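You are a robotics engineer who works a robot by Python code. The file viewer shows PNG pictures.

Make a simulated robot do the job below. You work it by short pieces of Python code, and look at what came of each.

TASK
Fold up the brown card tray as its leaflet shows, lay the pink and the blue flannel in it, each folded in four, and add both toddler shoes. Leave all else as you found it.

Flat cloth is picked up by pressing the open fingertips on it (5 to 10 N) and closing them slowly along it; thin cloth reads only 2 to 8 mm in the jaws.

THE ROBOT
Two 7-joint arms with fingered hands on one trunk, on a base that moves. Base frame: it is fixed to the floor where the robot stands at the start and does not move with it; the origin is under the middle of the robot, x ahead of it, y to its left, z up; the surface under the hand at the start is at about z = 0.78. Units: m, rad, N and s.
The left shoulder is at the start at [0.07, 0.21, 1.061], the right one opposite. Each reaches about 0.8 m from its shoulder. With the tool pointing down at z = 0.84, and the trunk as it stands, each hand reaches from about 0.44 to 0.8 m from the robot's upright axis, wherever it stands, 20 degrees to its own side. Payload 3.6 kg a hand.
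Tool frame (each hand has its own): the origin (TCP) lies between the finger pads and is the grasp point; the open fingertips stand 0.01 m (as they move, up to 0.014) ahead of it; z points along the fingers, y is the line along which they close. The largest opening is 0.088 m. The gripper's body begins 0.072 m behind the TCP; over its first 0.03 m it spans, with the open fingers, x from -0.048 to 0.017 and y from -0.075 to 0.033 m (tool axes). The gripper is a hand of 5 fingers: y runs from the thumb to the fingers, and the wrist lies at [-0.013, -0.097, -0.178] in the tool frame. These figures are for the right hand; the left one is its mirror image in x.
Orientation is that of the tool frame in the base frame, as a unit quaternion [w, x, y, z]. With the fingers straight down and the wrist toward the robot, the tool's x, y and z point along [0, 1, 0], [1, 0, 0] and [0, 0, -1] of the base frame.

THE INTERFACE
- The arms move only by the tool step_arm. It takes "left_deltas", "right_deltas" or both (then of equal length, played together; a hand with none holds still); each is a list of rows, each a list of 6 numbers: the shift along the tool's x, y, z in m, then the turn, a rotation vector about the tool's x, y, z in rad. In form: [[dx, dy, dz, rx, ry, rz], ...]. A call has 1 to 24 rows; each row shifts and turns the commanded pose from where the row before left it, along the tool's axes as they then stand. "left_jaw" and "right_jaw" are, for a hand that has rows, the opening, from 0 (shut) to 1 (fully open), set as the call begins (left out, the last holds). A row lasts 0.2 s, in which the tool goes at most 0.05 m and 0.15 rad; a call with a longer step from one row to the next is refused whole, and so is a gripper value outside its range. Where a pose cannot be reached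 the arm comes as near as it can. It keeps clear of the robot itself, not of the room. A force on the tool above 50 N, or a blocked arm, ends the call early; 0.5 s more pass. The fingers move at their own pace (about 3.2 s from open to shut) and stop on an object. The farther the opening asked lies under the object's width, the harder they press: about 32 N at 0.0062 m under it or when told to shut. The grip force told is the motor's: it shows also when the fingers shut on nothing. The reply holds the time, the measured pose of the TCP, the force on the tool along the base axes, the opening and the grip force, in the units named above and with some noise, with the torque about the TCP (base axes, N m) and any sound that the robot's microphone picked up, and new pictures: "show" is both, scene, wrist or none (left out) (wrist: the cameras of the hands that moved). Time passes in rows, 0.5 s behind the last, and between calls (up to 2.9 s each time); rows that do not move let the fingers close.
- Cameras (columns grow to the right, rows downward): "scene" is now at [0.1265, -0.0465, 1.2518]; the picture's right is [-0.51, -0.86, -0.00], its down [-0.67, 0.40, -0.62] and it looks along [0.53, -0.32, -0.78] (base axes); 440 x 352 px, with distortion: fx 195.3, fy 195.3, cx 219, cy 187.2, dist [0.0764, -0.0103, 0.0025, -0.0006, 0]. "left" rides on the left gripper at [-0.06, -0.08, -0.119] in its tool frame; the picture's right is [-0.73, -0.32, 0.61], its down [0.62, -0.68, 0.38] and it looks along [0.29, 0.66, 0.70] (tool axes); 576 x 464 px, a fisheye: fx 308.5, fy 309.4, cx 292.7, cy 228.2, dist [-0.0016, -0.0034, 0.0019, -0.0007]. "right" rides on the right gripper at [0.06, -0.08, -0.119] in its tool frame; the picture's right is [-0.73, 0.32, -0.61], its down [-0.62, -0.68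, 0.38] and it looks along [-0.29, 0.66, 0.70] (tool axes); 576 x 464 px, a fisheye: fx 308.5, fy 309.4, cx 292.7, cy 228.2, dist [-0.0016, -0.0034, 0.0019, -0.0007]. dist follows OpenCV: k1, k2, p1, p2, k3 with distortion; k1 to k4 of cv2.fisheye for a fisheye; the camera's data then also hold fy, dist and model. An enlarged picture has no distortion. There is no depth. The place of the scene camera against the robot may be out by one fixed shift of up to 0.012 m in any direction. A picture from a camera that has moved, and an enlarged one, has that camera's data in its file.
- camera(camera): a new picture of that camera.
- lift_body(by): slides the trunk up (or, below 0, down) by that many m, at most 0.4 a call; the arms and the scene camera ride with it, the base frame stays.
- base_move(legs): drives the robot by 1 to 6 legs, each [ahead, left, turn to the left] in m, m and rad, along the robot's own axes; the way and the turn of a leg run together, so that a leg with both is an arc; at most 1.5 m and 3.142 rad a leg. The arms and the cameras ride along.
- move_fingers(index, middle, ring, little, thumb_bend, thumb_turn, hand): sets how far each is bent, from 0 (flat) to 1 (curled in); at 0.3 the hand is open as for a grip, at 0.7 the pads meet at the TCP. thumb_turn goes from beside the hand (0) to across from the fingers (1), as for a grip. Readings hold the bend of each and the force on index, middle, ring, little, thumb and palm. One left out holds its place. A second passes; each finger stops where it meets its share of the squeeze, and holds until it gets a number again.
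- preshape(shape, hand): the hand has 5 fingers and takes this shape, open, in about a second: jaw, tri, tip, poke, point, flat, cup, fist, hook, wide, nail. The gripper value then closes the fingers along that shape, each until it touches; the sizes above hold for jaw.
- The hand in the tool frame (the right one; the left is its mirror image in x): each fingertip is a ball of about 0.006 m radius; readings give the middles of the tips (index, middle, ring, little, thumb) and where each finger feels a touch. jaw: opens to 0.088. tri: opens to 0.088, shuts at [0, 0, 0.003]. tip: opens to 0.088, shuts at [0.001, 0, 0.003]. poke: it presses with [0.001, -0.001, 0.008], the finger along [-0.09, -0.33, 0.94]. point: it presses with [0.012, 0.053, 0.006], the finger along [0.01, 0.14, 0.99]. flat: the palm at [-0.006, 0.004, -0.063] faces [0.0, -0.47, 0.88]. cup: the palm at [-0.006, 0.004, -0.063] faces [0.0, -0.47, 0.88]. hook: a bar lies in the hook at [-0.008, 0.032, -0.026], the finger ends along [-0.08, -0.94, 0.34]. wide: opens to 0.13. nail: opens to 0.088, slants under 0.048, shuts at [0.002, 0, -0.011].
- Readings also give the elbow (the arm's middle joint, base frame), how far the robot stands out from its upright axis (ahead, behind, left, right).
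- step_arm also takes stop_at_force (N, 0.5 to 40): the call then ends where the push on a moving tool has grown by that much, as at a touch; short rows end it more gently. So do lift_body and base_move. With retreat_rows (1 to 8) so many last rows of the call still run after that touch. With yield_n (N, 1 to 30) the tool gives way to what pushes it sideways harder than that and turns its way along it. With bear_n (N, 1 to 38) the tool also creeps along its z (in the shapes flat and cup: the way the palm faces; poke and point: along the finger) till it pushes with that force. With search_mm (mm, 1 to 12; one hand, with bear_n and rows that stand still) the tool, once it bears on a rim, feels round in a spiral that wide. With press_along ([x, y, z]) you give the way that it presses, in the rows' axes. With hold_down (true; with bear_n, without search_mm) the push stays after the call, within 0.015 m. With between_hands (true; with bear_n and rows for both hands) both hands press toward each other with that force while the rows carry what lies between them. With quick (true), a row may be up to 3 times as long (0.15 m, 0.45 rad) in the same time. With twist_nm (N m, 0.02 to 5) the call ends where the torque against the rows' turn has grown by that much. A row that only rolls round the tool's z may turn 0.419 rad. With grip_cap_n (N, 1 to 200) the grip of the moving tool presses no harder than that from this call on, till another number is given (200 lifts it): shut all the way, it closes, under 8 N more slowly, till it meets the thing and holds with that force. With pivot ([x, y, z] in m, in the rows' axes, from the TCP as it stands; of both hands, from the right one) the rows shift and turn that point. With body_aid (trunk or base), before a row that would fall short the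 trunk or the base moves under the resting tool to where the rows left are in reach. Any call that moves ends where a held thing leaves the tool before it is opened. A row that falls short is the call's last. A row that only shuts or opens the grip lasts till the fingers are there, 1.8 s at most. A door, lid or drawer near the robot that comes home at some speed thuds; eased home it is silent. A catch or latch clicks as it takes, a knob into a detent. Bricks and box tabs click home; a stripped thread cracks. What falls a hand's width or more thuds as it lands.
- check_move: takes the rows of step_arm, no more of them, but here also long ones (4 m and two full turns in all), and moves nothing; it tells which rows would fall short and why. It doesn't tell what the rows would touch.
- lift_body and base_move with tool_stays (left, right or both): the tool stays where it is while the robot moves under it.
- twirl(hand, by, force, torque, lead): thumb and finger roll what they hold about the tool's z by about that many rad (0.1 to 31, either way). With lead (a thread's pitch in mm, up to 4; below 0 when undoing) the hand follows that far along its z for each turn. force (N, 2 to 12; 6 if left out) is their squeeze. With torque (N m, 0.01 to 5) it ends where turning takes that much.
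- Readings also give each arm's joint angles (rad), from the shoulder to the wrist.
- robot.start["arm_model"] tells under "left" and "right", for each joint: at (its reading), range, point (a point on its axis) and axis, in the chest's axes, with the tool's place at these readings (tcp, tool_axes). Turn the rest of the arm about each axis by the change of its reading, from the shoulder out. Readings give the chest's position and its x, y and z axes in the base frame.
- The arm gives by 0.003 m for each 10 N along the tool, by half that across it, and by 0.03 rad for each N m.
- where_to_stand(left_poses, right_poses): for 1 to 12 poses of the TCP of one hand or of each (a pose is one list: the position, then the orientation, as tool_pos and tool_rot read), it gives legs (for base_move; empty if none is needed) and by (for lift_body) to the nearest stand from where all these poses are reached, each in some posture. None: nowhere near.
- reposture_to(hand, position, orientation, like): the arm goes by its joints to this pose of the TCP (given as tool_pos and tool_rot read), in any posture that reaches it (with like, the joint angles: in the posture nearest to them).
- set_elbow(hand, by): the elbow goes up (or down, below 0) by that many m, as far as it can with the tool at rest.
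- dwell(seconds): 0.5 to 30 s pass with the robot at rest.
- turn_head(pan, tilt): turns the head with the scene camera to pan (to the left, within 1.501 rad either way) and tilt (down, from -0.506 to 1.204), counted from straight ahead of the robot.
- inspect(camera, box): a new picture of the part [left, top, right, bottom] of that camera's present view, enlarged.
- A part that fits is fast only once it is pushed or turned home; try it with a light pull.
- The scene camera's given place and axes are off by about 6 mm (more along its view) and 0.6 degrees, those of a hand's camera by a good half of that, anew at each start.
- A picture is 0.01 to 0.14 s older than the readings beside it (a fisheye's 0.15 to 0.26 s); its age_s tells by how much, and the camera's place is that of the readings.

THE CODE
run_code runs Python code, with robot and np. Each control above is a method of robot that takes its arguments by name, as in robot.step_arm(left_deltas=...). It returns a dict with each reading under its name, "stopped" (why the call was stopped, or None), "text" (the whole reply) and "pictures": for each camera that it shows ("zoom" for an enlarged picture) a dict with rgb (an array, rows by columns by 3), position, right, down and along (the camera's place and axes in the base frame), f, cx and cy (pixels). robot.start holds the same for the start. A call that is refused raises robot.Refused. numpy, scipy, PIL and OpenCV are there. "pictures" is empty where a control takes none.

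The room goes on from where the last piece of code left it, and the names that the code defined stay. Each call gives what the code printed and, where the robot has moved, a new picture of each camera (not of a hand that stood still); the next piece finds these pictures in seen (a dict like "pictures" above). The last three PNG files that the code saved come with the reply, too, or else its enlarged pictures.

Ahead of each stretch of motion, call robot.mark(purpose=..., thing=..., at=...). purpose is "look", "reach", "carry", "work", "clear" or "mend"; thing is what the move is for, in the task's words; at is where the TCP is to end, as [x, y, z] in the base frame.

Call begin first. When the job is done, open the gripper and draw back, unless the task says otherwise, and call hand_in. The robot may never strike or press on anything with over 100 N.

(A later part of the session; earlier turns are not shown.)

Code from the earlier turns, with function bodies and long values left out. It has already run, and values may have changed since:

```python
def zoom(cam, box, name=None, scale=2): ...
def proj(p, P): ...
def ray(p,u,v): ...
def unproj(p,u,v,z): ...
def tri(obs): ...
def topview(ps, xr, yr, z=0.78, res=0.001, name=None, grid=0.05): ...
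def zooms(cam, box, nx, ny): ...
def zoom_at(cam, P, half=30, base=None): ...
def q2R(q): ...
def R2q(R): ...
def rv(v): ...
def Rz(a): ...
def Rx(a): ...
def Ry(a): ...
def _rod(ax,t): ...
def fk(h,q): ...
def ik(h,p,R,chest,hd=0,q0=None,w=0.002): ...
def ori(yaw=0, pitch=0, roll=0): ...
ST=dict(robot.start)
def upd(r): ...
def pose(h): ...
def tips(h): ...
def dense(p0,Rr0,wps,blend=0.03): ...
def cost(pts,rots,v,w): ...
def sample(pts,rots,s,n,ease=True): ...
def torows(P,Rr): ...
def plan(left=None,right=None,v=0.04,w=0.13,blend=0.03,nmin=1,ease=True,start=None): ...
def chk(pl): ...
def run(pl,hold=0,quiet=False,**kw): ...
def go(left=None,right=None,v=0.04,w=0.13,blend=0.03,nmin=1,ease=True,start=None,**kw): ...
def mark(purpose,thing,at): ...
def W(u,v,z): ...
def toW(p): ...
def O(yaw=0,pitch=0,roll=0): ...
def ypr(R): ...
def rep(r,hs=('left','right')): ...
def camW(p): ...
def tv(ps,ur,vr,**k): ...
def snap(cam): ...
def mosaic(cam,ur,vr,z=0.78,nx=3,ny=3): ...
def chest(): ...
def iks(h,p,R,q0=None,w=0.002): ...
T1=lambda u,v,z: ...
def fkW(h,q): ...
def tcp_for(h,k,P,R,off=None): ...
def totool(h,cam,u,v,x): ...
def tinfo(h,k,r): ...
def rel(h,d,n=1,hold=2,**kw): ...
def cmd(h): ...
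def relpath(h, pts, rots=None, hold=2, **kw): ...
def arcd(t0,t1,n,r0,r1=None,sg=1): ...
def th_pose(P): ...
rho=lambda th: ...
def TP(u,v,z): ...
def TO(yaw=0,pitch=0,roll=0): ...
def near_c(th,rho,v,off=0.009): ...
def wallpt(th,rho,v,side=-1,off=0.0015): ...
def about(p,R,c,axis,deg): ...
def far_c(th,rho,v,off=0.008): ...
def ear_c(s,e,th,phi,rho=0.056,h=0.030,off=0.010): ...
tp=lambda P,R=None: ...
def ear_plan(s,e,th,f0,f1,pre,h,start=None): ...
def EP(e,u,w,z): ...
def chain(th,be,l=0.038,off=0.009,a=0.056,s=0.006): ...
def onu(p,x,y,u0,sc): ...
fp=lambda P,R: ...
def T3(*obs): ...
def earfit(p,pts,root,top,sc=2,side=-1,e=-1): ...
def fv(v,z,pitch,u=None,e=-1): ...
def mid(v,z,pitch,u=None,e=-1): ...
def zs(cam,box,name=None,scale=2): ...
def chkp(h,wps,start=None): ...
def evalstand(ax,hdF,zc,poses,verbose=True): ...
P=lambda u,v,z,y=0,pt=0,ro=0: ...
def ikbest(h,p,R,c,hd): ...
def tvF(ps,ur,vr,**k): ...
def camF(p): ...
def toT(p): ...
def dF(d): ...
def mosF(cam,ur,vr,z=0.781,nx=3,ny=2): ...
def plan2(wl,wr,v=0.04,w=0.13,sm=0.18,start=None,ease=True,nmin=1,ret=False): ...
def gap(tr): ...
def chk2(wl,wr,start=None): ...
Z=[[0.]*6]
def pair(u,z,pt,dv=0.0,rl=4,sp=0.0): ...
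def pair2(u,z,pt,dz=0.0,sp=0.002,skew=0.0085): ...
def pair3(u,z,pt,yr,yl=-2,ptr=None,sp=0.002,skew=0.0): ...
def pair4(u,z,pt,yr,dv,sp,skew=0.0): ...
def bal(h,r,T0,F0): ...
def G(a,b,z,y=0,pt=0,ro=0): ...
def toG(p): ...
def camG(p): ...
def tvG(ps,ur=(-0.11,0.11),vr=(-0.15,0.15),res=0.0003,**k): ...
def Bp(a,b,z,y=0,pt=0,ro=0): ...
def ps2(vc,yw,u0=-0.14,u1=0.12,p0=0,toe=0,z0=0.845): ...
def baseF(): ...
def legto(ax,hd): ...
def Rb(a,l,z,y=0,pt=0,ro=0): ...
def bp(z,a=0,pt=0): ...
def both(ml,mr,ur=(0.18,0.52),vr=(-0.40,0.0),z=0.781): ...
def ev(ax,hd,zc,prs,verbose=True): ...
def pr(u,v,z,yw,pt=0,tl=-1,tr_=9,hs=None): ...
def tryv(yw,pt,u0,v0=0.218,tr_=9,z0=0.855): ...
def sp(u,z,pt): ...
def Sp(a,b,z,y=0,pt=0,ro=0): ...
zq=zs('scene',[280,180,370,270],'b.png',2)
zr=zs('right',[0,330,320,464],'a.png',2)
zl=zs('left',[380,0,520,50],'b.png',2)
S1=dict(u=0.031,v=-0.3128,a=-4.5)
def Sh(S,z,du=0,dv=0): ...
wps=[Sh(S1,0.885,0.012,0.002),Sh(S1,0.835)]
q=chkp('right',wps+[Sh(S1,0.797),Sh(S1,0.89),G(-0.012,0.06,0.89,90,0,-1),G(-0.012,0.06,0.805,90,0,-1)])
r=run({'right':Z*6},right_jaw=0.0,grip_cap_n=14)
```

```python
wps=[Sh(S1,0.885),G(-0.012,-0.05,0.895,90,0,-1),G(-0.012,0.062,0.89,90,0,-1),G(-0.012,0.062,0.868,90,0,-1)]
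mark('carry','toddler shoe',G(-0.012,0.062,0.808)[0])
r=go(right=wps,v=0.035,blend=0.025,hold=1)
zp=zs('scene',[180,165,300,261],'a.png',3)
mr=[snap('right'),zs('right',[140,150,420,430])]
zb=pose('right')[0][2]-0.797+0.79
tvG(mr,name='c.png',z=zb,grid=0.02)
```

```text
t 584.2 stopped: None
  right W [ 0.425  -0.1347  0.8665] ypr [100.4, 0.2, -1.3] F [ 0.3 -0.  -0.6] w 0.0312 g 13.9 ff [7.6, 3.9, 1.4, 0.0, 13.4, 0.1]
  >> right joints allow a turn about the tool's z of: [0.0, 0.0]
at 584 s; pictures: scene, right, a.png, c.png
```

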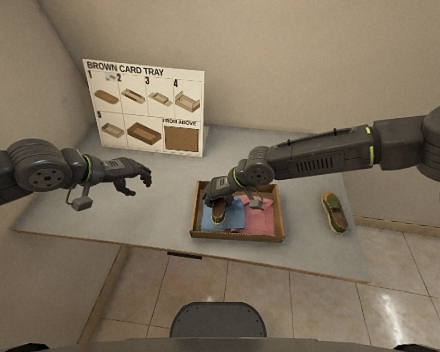

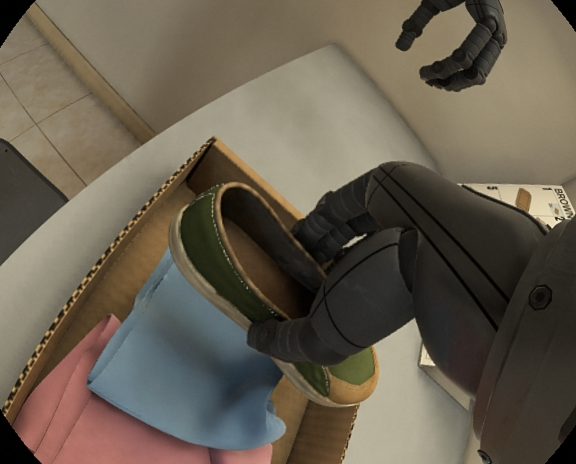

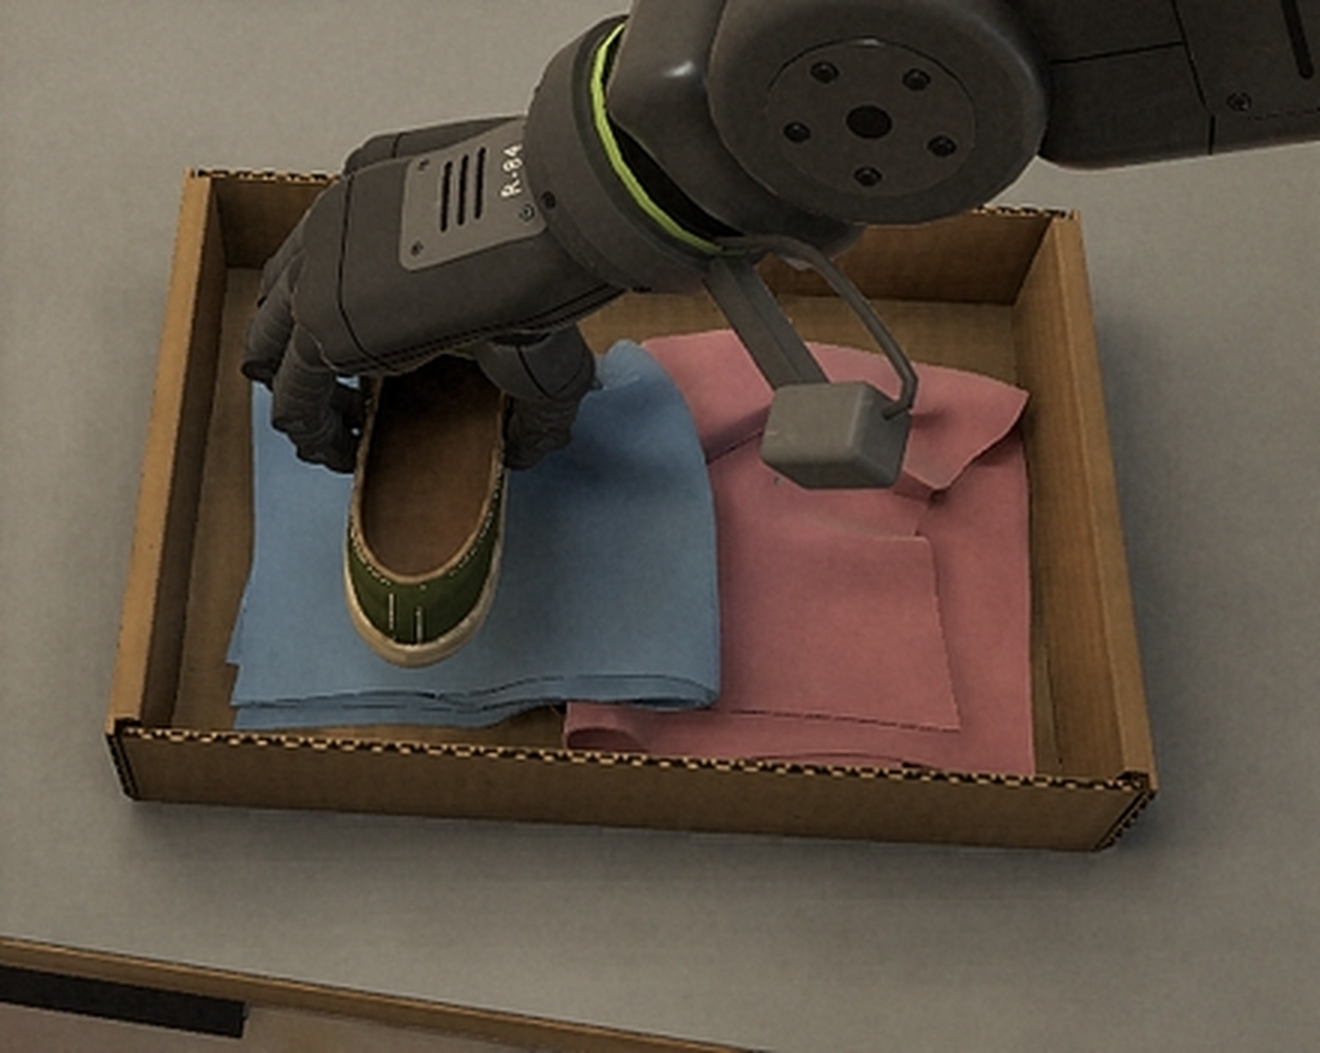

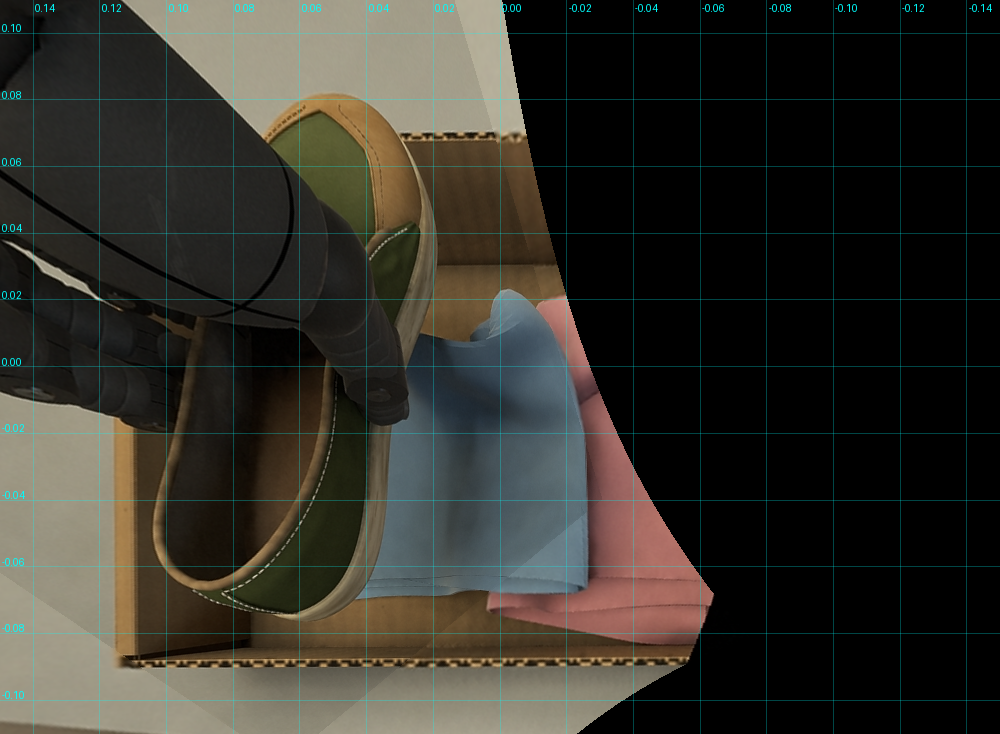

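```python
print(ST['right_joint angles'])
wps=[G(-0.014,0.062,0.835,92,0,-1),G(-0.014,0.062,0.803,92,0,-1)]
q=chkp('right',wps)
if 'every row' in q['text']:
    r=go(right=wps[:1],v=0.015,quiet=True)
    r=go(right=wps[1:],v=0.005,ease=False,stop_at_force=3)
    print(toG(pose('right')[0]))
    zp=zs('scene',[180,165,300,261],'a.png',3)
```

```text
[1.539, 0.503, -2.082, 1.822, 1.555, -0.436, -0.274]
every row is in reach
right 
t 587.3 stopped: stopped in row 7 (right hand): the force on the tool changed by as much as was asked; the commanded pose now lies on the row's line, as far along as the tool got
  right W [ 0.4246 -0.135   0.8141] ypr [102.1, -0.2, -1.0] F [ 0.3 -0.1  1.5] w 0.0311 g 14.2 ff [7.1, 6.3, 2.7, 0.4, 13.8, 0.0]
  >> right joints allow a turn about the tool's z of: [0.0, -2.443] | stopped in row 7 (right hand): the force on the tool changed by as much as was asked; the commanded pose now lies on the row's line, as far along as the tool got
[-0.0129  0.0622  0.8141]
at 587 s; pictures: scene, right, a.png
```

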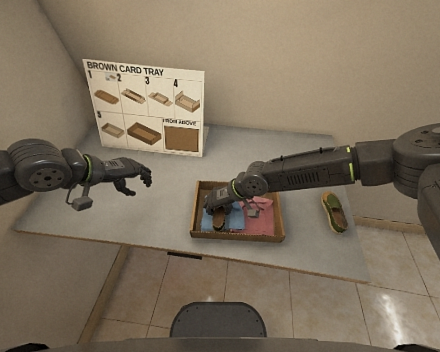

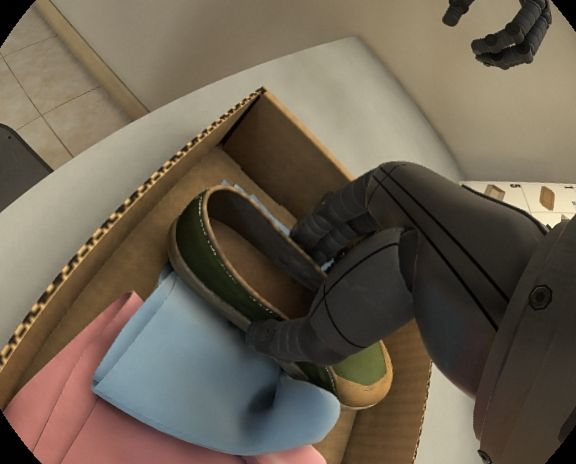

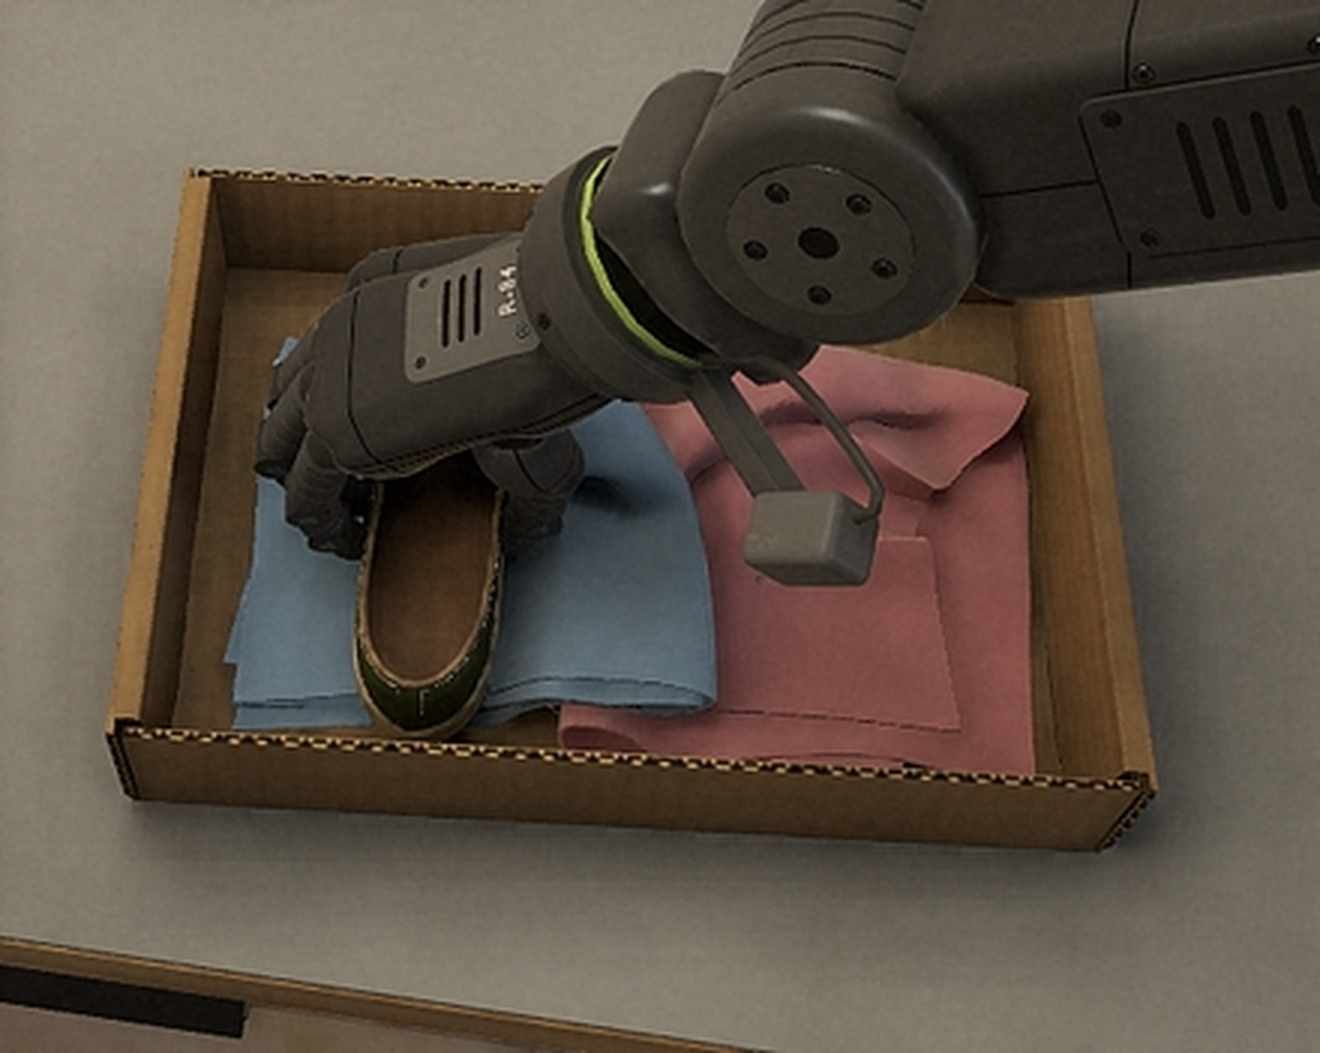

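```python
S2=dict(u=0.1215,v=-0.4078,a=3.5)
p=toG(pose('right')[0])
wps=[G(p[0],p[1],0.885,92,0,-1),P(0.10,-0.25,0.905,95,0,-1),Sh(S2,0.88),Sh(S2,0.835)]
q=chkp('right',wps+[Sh(S2,0.797),Sh(S2,0.89),G(-0.013,-0.068,0.89,90,0,-1),G(-0.013,-0.068,0.805,90,0,-1)])
if 'every row' in q['text']:
    mark('clear','toddler shoe',wps[0][0])
    r=run({'right':Z*4},right_jaw=0.64)
    r=go(right=[G(p[0],p[1],0.85,92,0,-1)],v=0.018,ease=False,quiet=True)
    mark('reach','toddler shoe',Sh(S2,0.797)[0])
    r=go(right=wps,right_jaw=0.8,hold=1)
    mr=mosF('right',(0.04,0.23),(-0.46,-0.36),nx=1,ny=1)
    tvF(mr,(0.03,0.23),(-0.48,-0.33),res=0.0003,name='c.png',z=0.81,grid=0.02)
    zp=zs('scene',[180,165,300,261],'a.png',3)
```

```text
every row is in reach
right 
t 589.1 stopped: None
  right W [ 0.4241 -0.1351  0.814 ] ypr [102.1, -0.1, -0.8] F [ 0.4 -0.3 -0.1] w 0.0568 g 0.0 ff [0.0, 0.0, 0.1, 0.0, 0.0, 0.1]
  >> right joints allow a turn about the tool's z of: [0.0, -2.443]
t 594.5 stopped: None
  right W [ 0.5212 -0.5118  0.8353] ypr [99.4, 0.1, -0.8] F [ 0.5 -0.3  0.1] w 0.0709 g 0.2 ff [0.0, 0.1, 0.0, 0.1, 0.0, 0.1]
  >> right joints allow a turn about the tool's z of: [0.698, -1.745]
at 595 s; pictures: scene, right, c.png, a.png
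```

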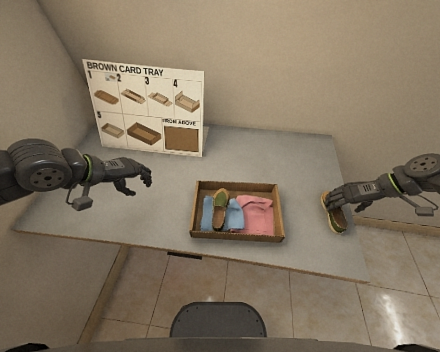

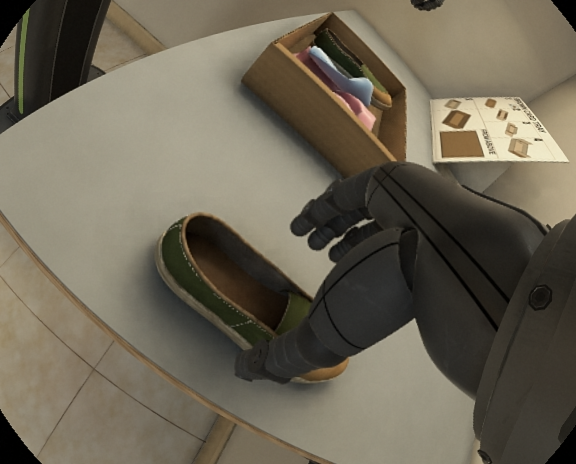

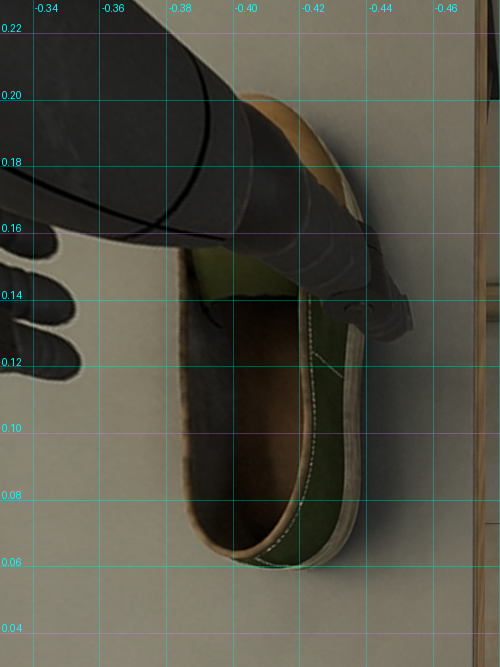

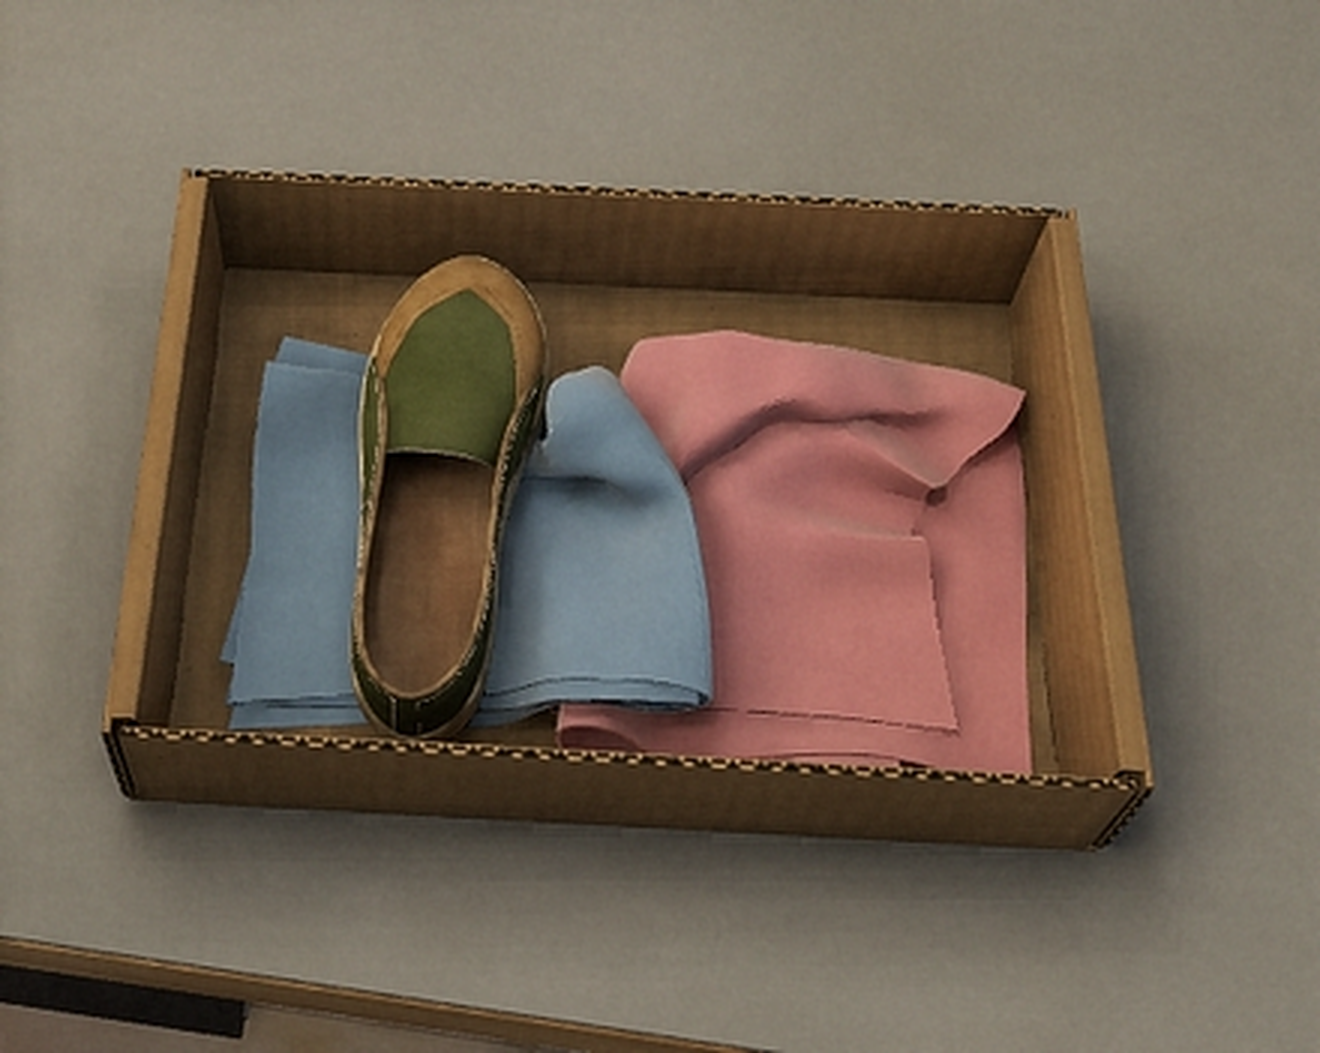

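```python
S2.update(v=-0.4052,a=2.5)
r=go(right=[Sh(S2,0.797)],v=0.015,quiet=True)
r=run({'right':Z*6},right_jaw=0.0,grip_cap_n=14)
print(ST['right_fingertips'])
if r['right_width']>0.025 and r['right_grip_force']>10:
    wps=[Sh(S2,0.885),G(0.0,-0.16,0.895,90,0,-1),G(-0.013,-0.067,0.89,90,0,-1),G(-0.013,-0.067,0.868,90,0,-1)]
    mark('carry','toddler shoe',G(-0.013,-0.067,0.812)[0])
    r=go(right=wps,v=0.035,blend=0.025,hold=1)
    zp=zs('scene',[180,165,300,261],'a.png',3)
    mr=[snap('right'),zs('right',[140,150,420,430])]
    tvG(mr,name='c.png',z=pose('right')[0][2]-0.007,grid=0.02)
```

```text
t 598.4 stopped: None
  right W [ 0.5205 -0.5092  0.7975] ypr [97.9, 0.1, -1.2] F [ 0.6 -0.4  2.2] w 0.0342 g 5.1 ff [3.2, 1.4, 0.4, 0.4, 5.0, 0.0]
  >> right joints allow a turn about the tool's z of: [0.873, -1.745]
[[0.0049, 0.0196, 0.0041], [-0.0087, 0.0199, 0.0024], [-0.0226, 0.0212, -0.0004], [-0.0356, 0.0203, -0.01], [-0.0005, -0.0301, 0.0022]]
at 598 s; pictures: scene, right
```

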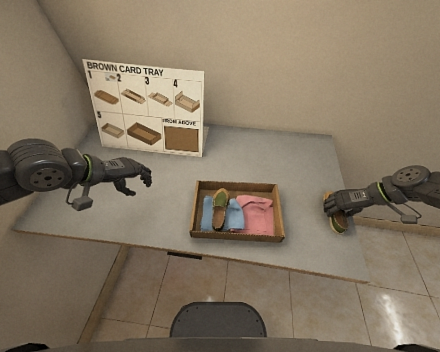

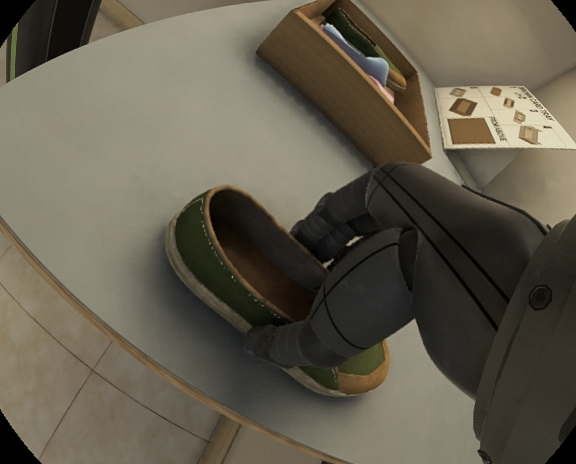

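```python
mark('carry','toddler shoe',G(-0.013,-0.067,0.812)[0])
r=go(right=[Sh(S2,0.825)],v=0.012,ease=False)
print(ST['right_fingertips'])
if r['right_width']>0.025 and r['right_grip_force']>4.5 and not r['stopped']:
    wps=[Sh(S2,0.885),G(0.0,-0.16,0.895,90,0,-1),G(-0.013,-0.065,0.89,90,0,-1),G(-0.013,-0.065,0.868,90,0,-1)]
    r=go(right=wps,v=0.03,blend=0.025,hold=1)
    zp=zs('scene',[180,165,300,261],'a.png',3)
    mr=[snap('right'),zs('right',[140,150,420,430])]
    tvG(mr,name='c.png',z=pose('right')[0][2]-0.007,grid=0.02)
```

```text
t 599.6 stopped: None
  right W [ 0.5203 -0.51    0.8241] ypr [97.9, 0.1, -1.2] F [ 0.3  0.1 -1. ] w 0.0322 g 12.5 ff [6.0, 3.5, 0.9, 0.1, 10.3, 0.0]
  >> right joints allow a turn about the tool's z of: [0.698, -1.745]
[[0.0046, 0.0192, 0.0021], [-0.0089, 0.0189, 0.0047], [-0.0235, 0.0214, 0.0002], [-0.0359, 0.0192, -0.01], [0.0008, -0.0289, 0.0031]]
t 603.4 stopped: None
  right W [ 0.4457 -0.2604  0.8693] ypr [100.7, -0.3, -0.8] F [ 0.  -0.1 -0.5] w 0.0304 g 13.8 ff [8.9, 4.1, 1.3, 0.7, 14.8, 0.0]
  >> right joints allow a turn about the tool's z of: [0.175, -2.793]
at 603 s; pictures: scene, right, a.png, c.png
```

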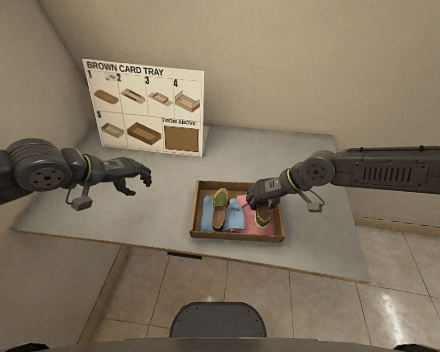

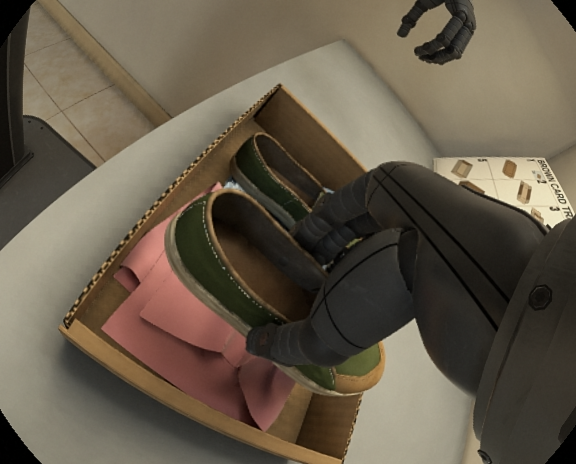

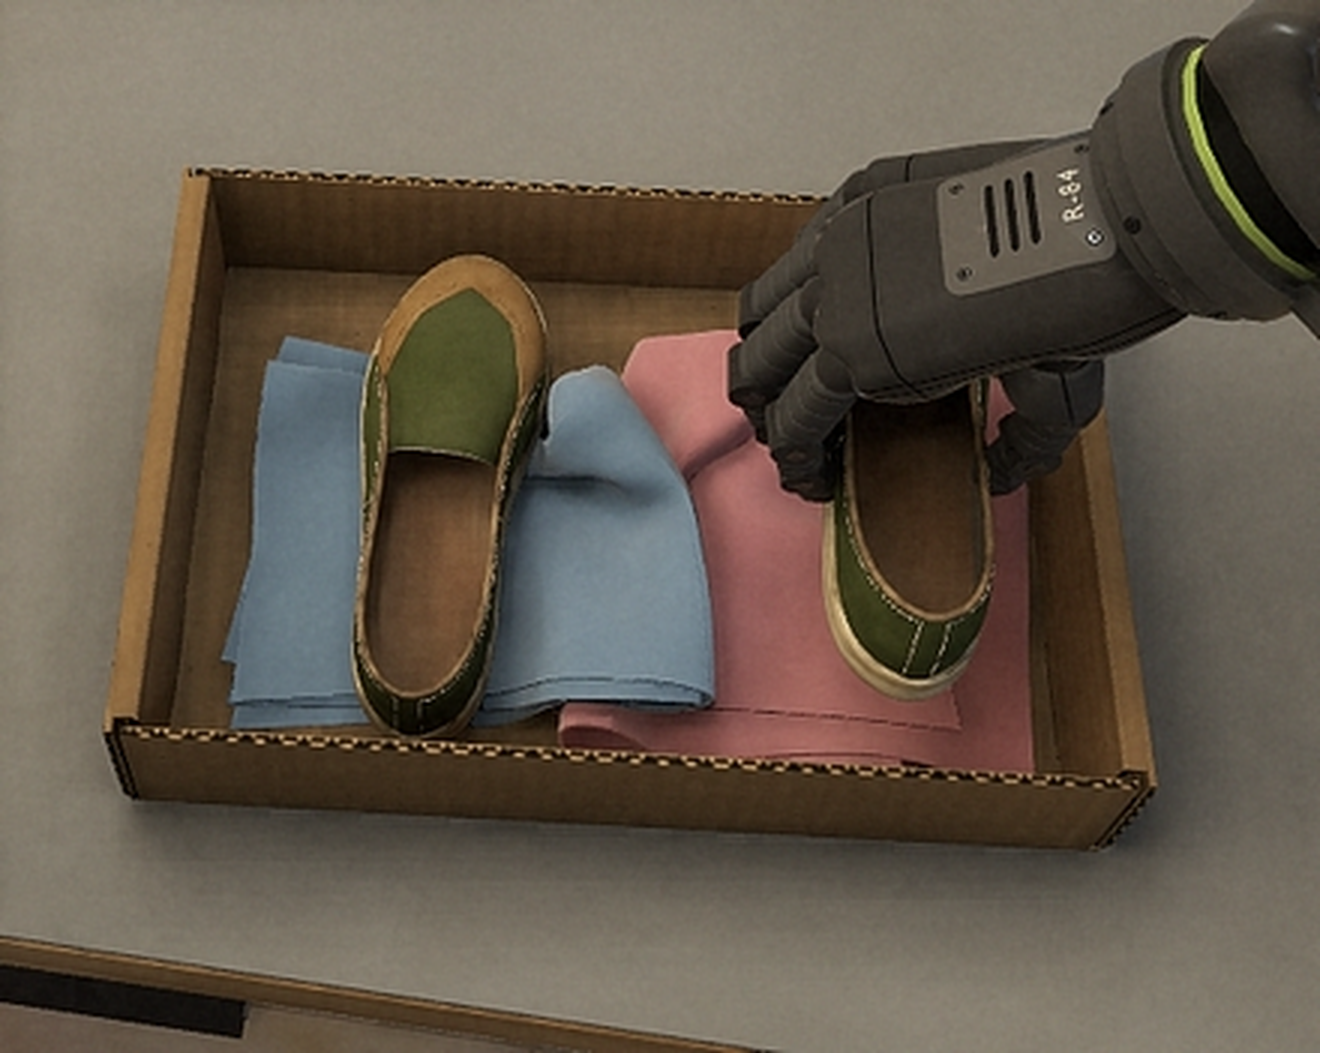

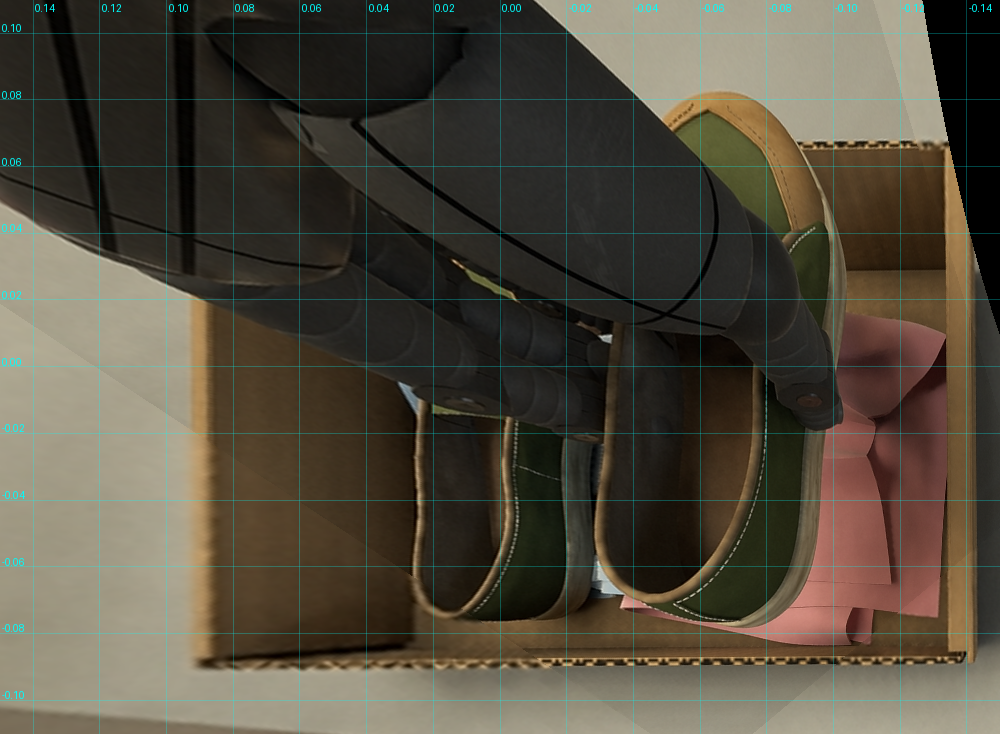

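```python
wps=[G(-0.015,-0.061,0.838,91,0,-1),G(-0.015,-0.061,0.803,91,0,-1)]
q=chkp('right',wps)
if 'every row' in q['text']:
    r=go(right=wps[:1],v=0.015,quiet=True)
    r=go(right=wps[1:],v=0.005,ease=False,stop_at_force=3)
    print(toG(pose('right')[0]))
    zp=zs('scene',[180,165,300,261],'a.png',3)
```

```text
every row is in reach
right 
t 606.4 stopped: stopped in row 7 (right hand): the force on the tool changed by as much as was asked; the commanded pose now lies on the row's line, as far along as the tool got
  right W [ 0.4449 -0.2558  0.8148] ypr [101.2, 0.3, -1.2] F [ 0.4 -0.6  0.9] w 0.0304 g 14.1 ff [8.9, 4.4, 0.7, 1.8, 15.3, 0.0]
  >> right joints allow a turn about the tool's z of: [0.0, -2.793] | stopped in row 7 (right hand): the force on the tool changed by as much as was asked; the commanded pose now lies on the row's line, as far along as the tool got
[-0.0145 -0.0603  0.8148]
at 606 s; pictures: scene, right, a.png
```

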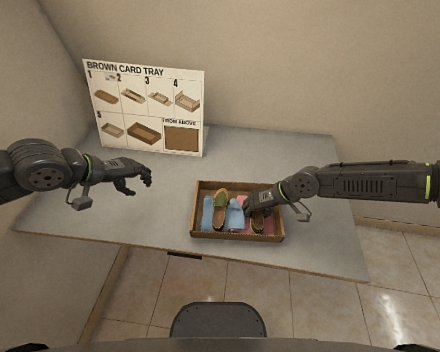

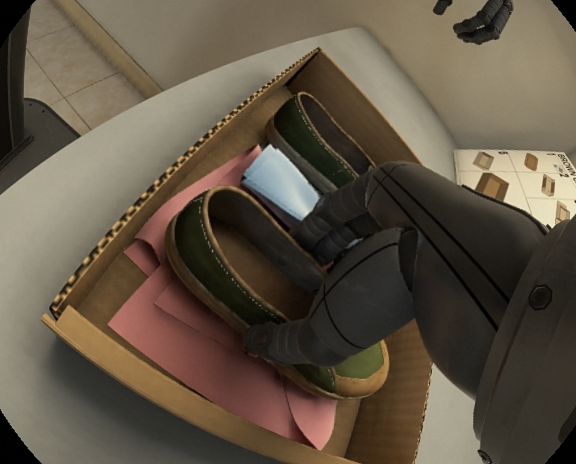

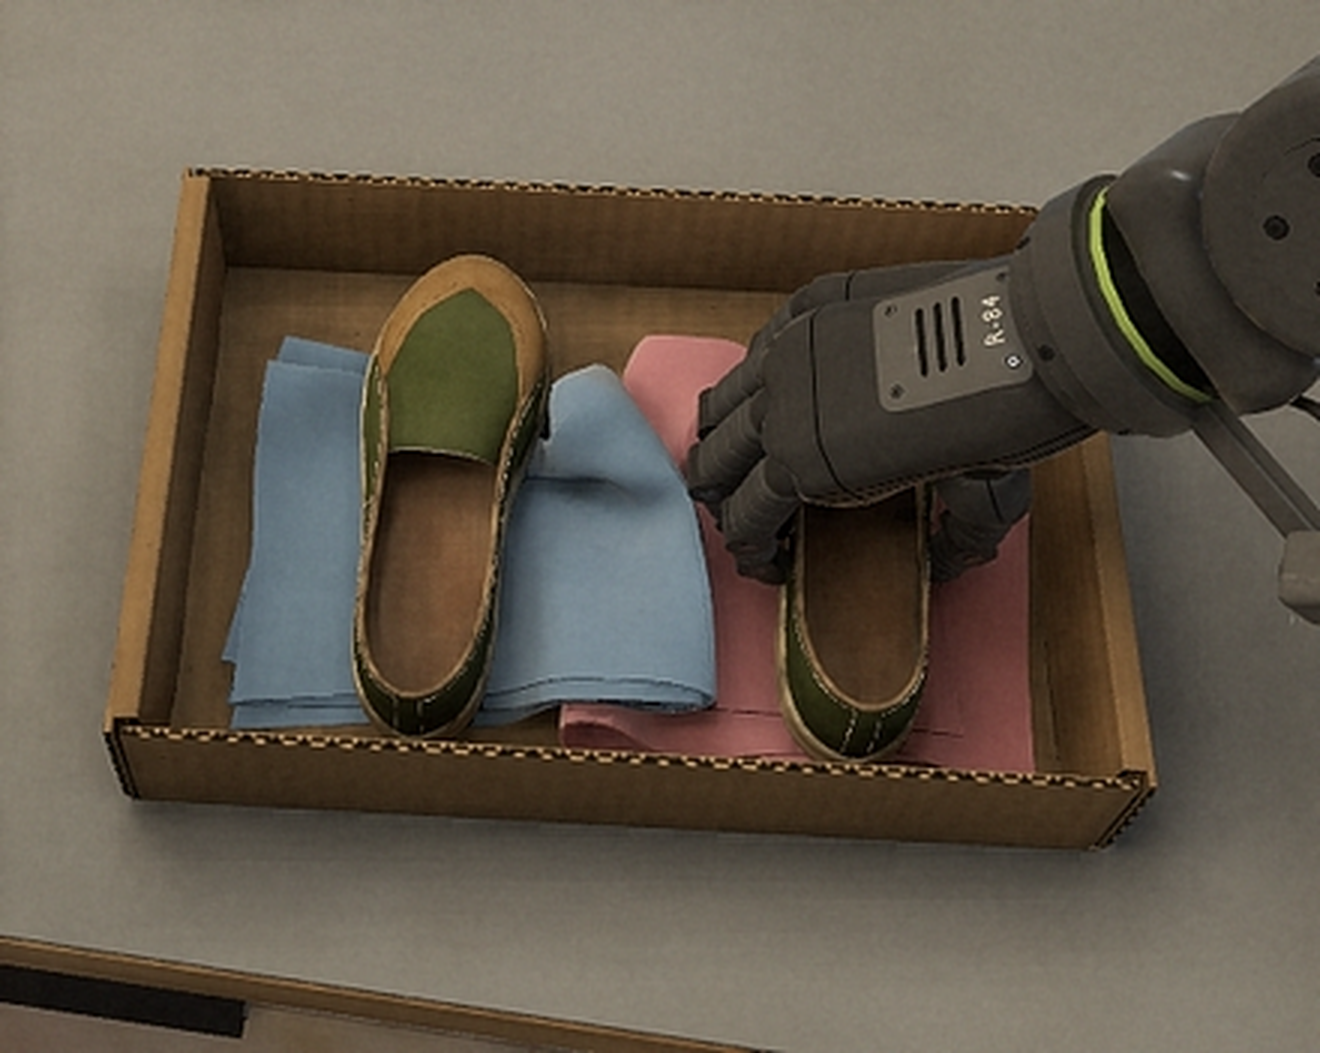

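```python
p=toG(pose('right')[0])
wps=[G(p[0],p[1],0.89,91,0,-1),P(0.07,-0.29,0.96,60,-5,0)]
q=chkp('right',wps)
mark('clear','toddler shoe',wps[-1][0])
r=run({'right':Z*4},right_jaw=0.62)
r=go(right=[G(p[0],p[1],0.852,91,0,-1)],v=0.018,ease=False,quiet=True)
r=go(right=wps,right_jaw=1.0,hold=1)
zp=zs('scene',[180,165,300,261],'a.png',3)
zl=zs('left',[320,10,520,230],'b.png',2)
zr=zs('right',[20,20,330,300],'c.png',2)
```

```text
every row is in reach
right 
t 608.2 stopped: None
  right W [ 0.445  -0.2565  0.8143] ypr [101.2, 0.2, -1.2] F [ 0.4 -0.4 -0.1] w 0.0538 g 0.1 ff [0.0, 0.1, 0.0, 0.1, 0.0, 0.0]
  >> right joints allow a turn about the tool's z of: [0.0, -2.793]
t 611.3 stopped: None
  right W [ 0.4592 -0.3998  0.9597] ypr [65.9, -5.0, 0.3] F [-0.3  0.2 -0.1] w 0.0876 g 0.1 ff [0.0, 0.0, 0.0, 0.0, 0.0, 0.1]
  >> right joints allow a turn about the tool's z of: [1.396, -2.967]
at 611 s; pictures: scene, right, a.png, b.png, c.png
```

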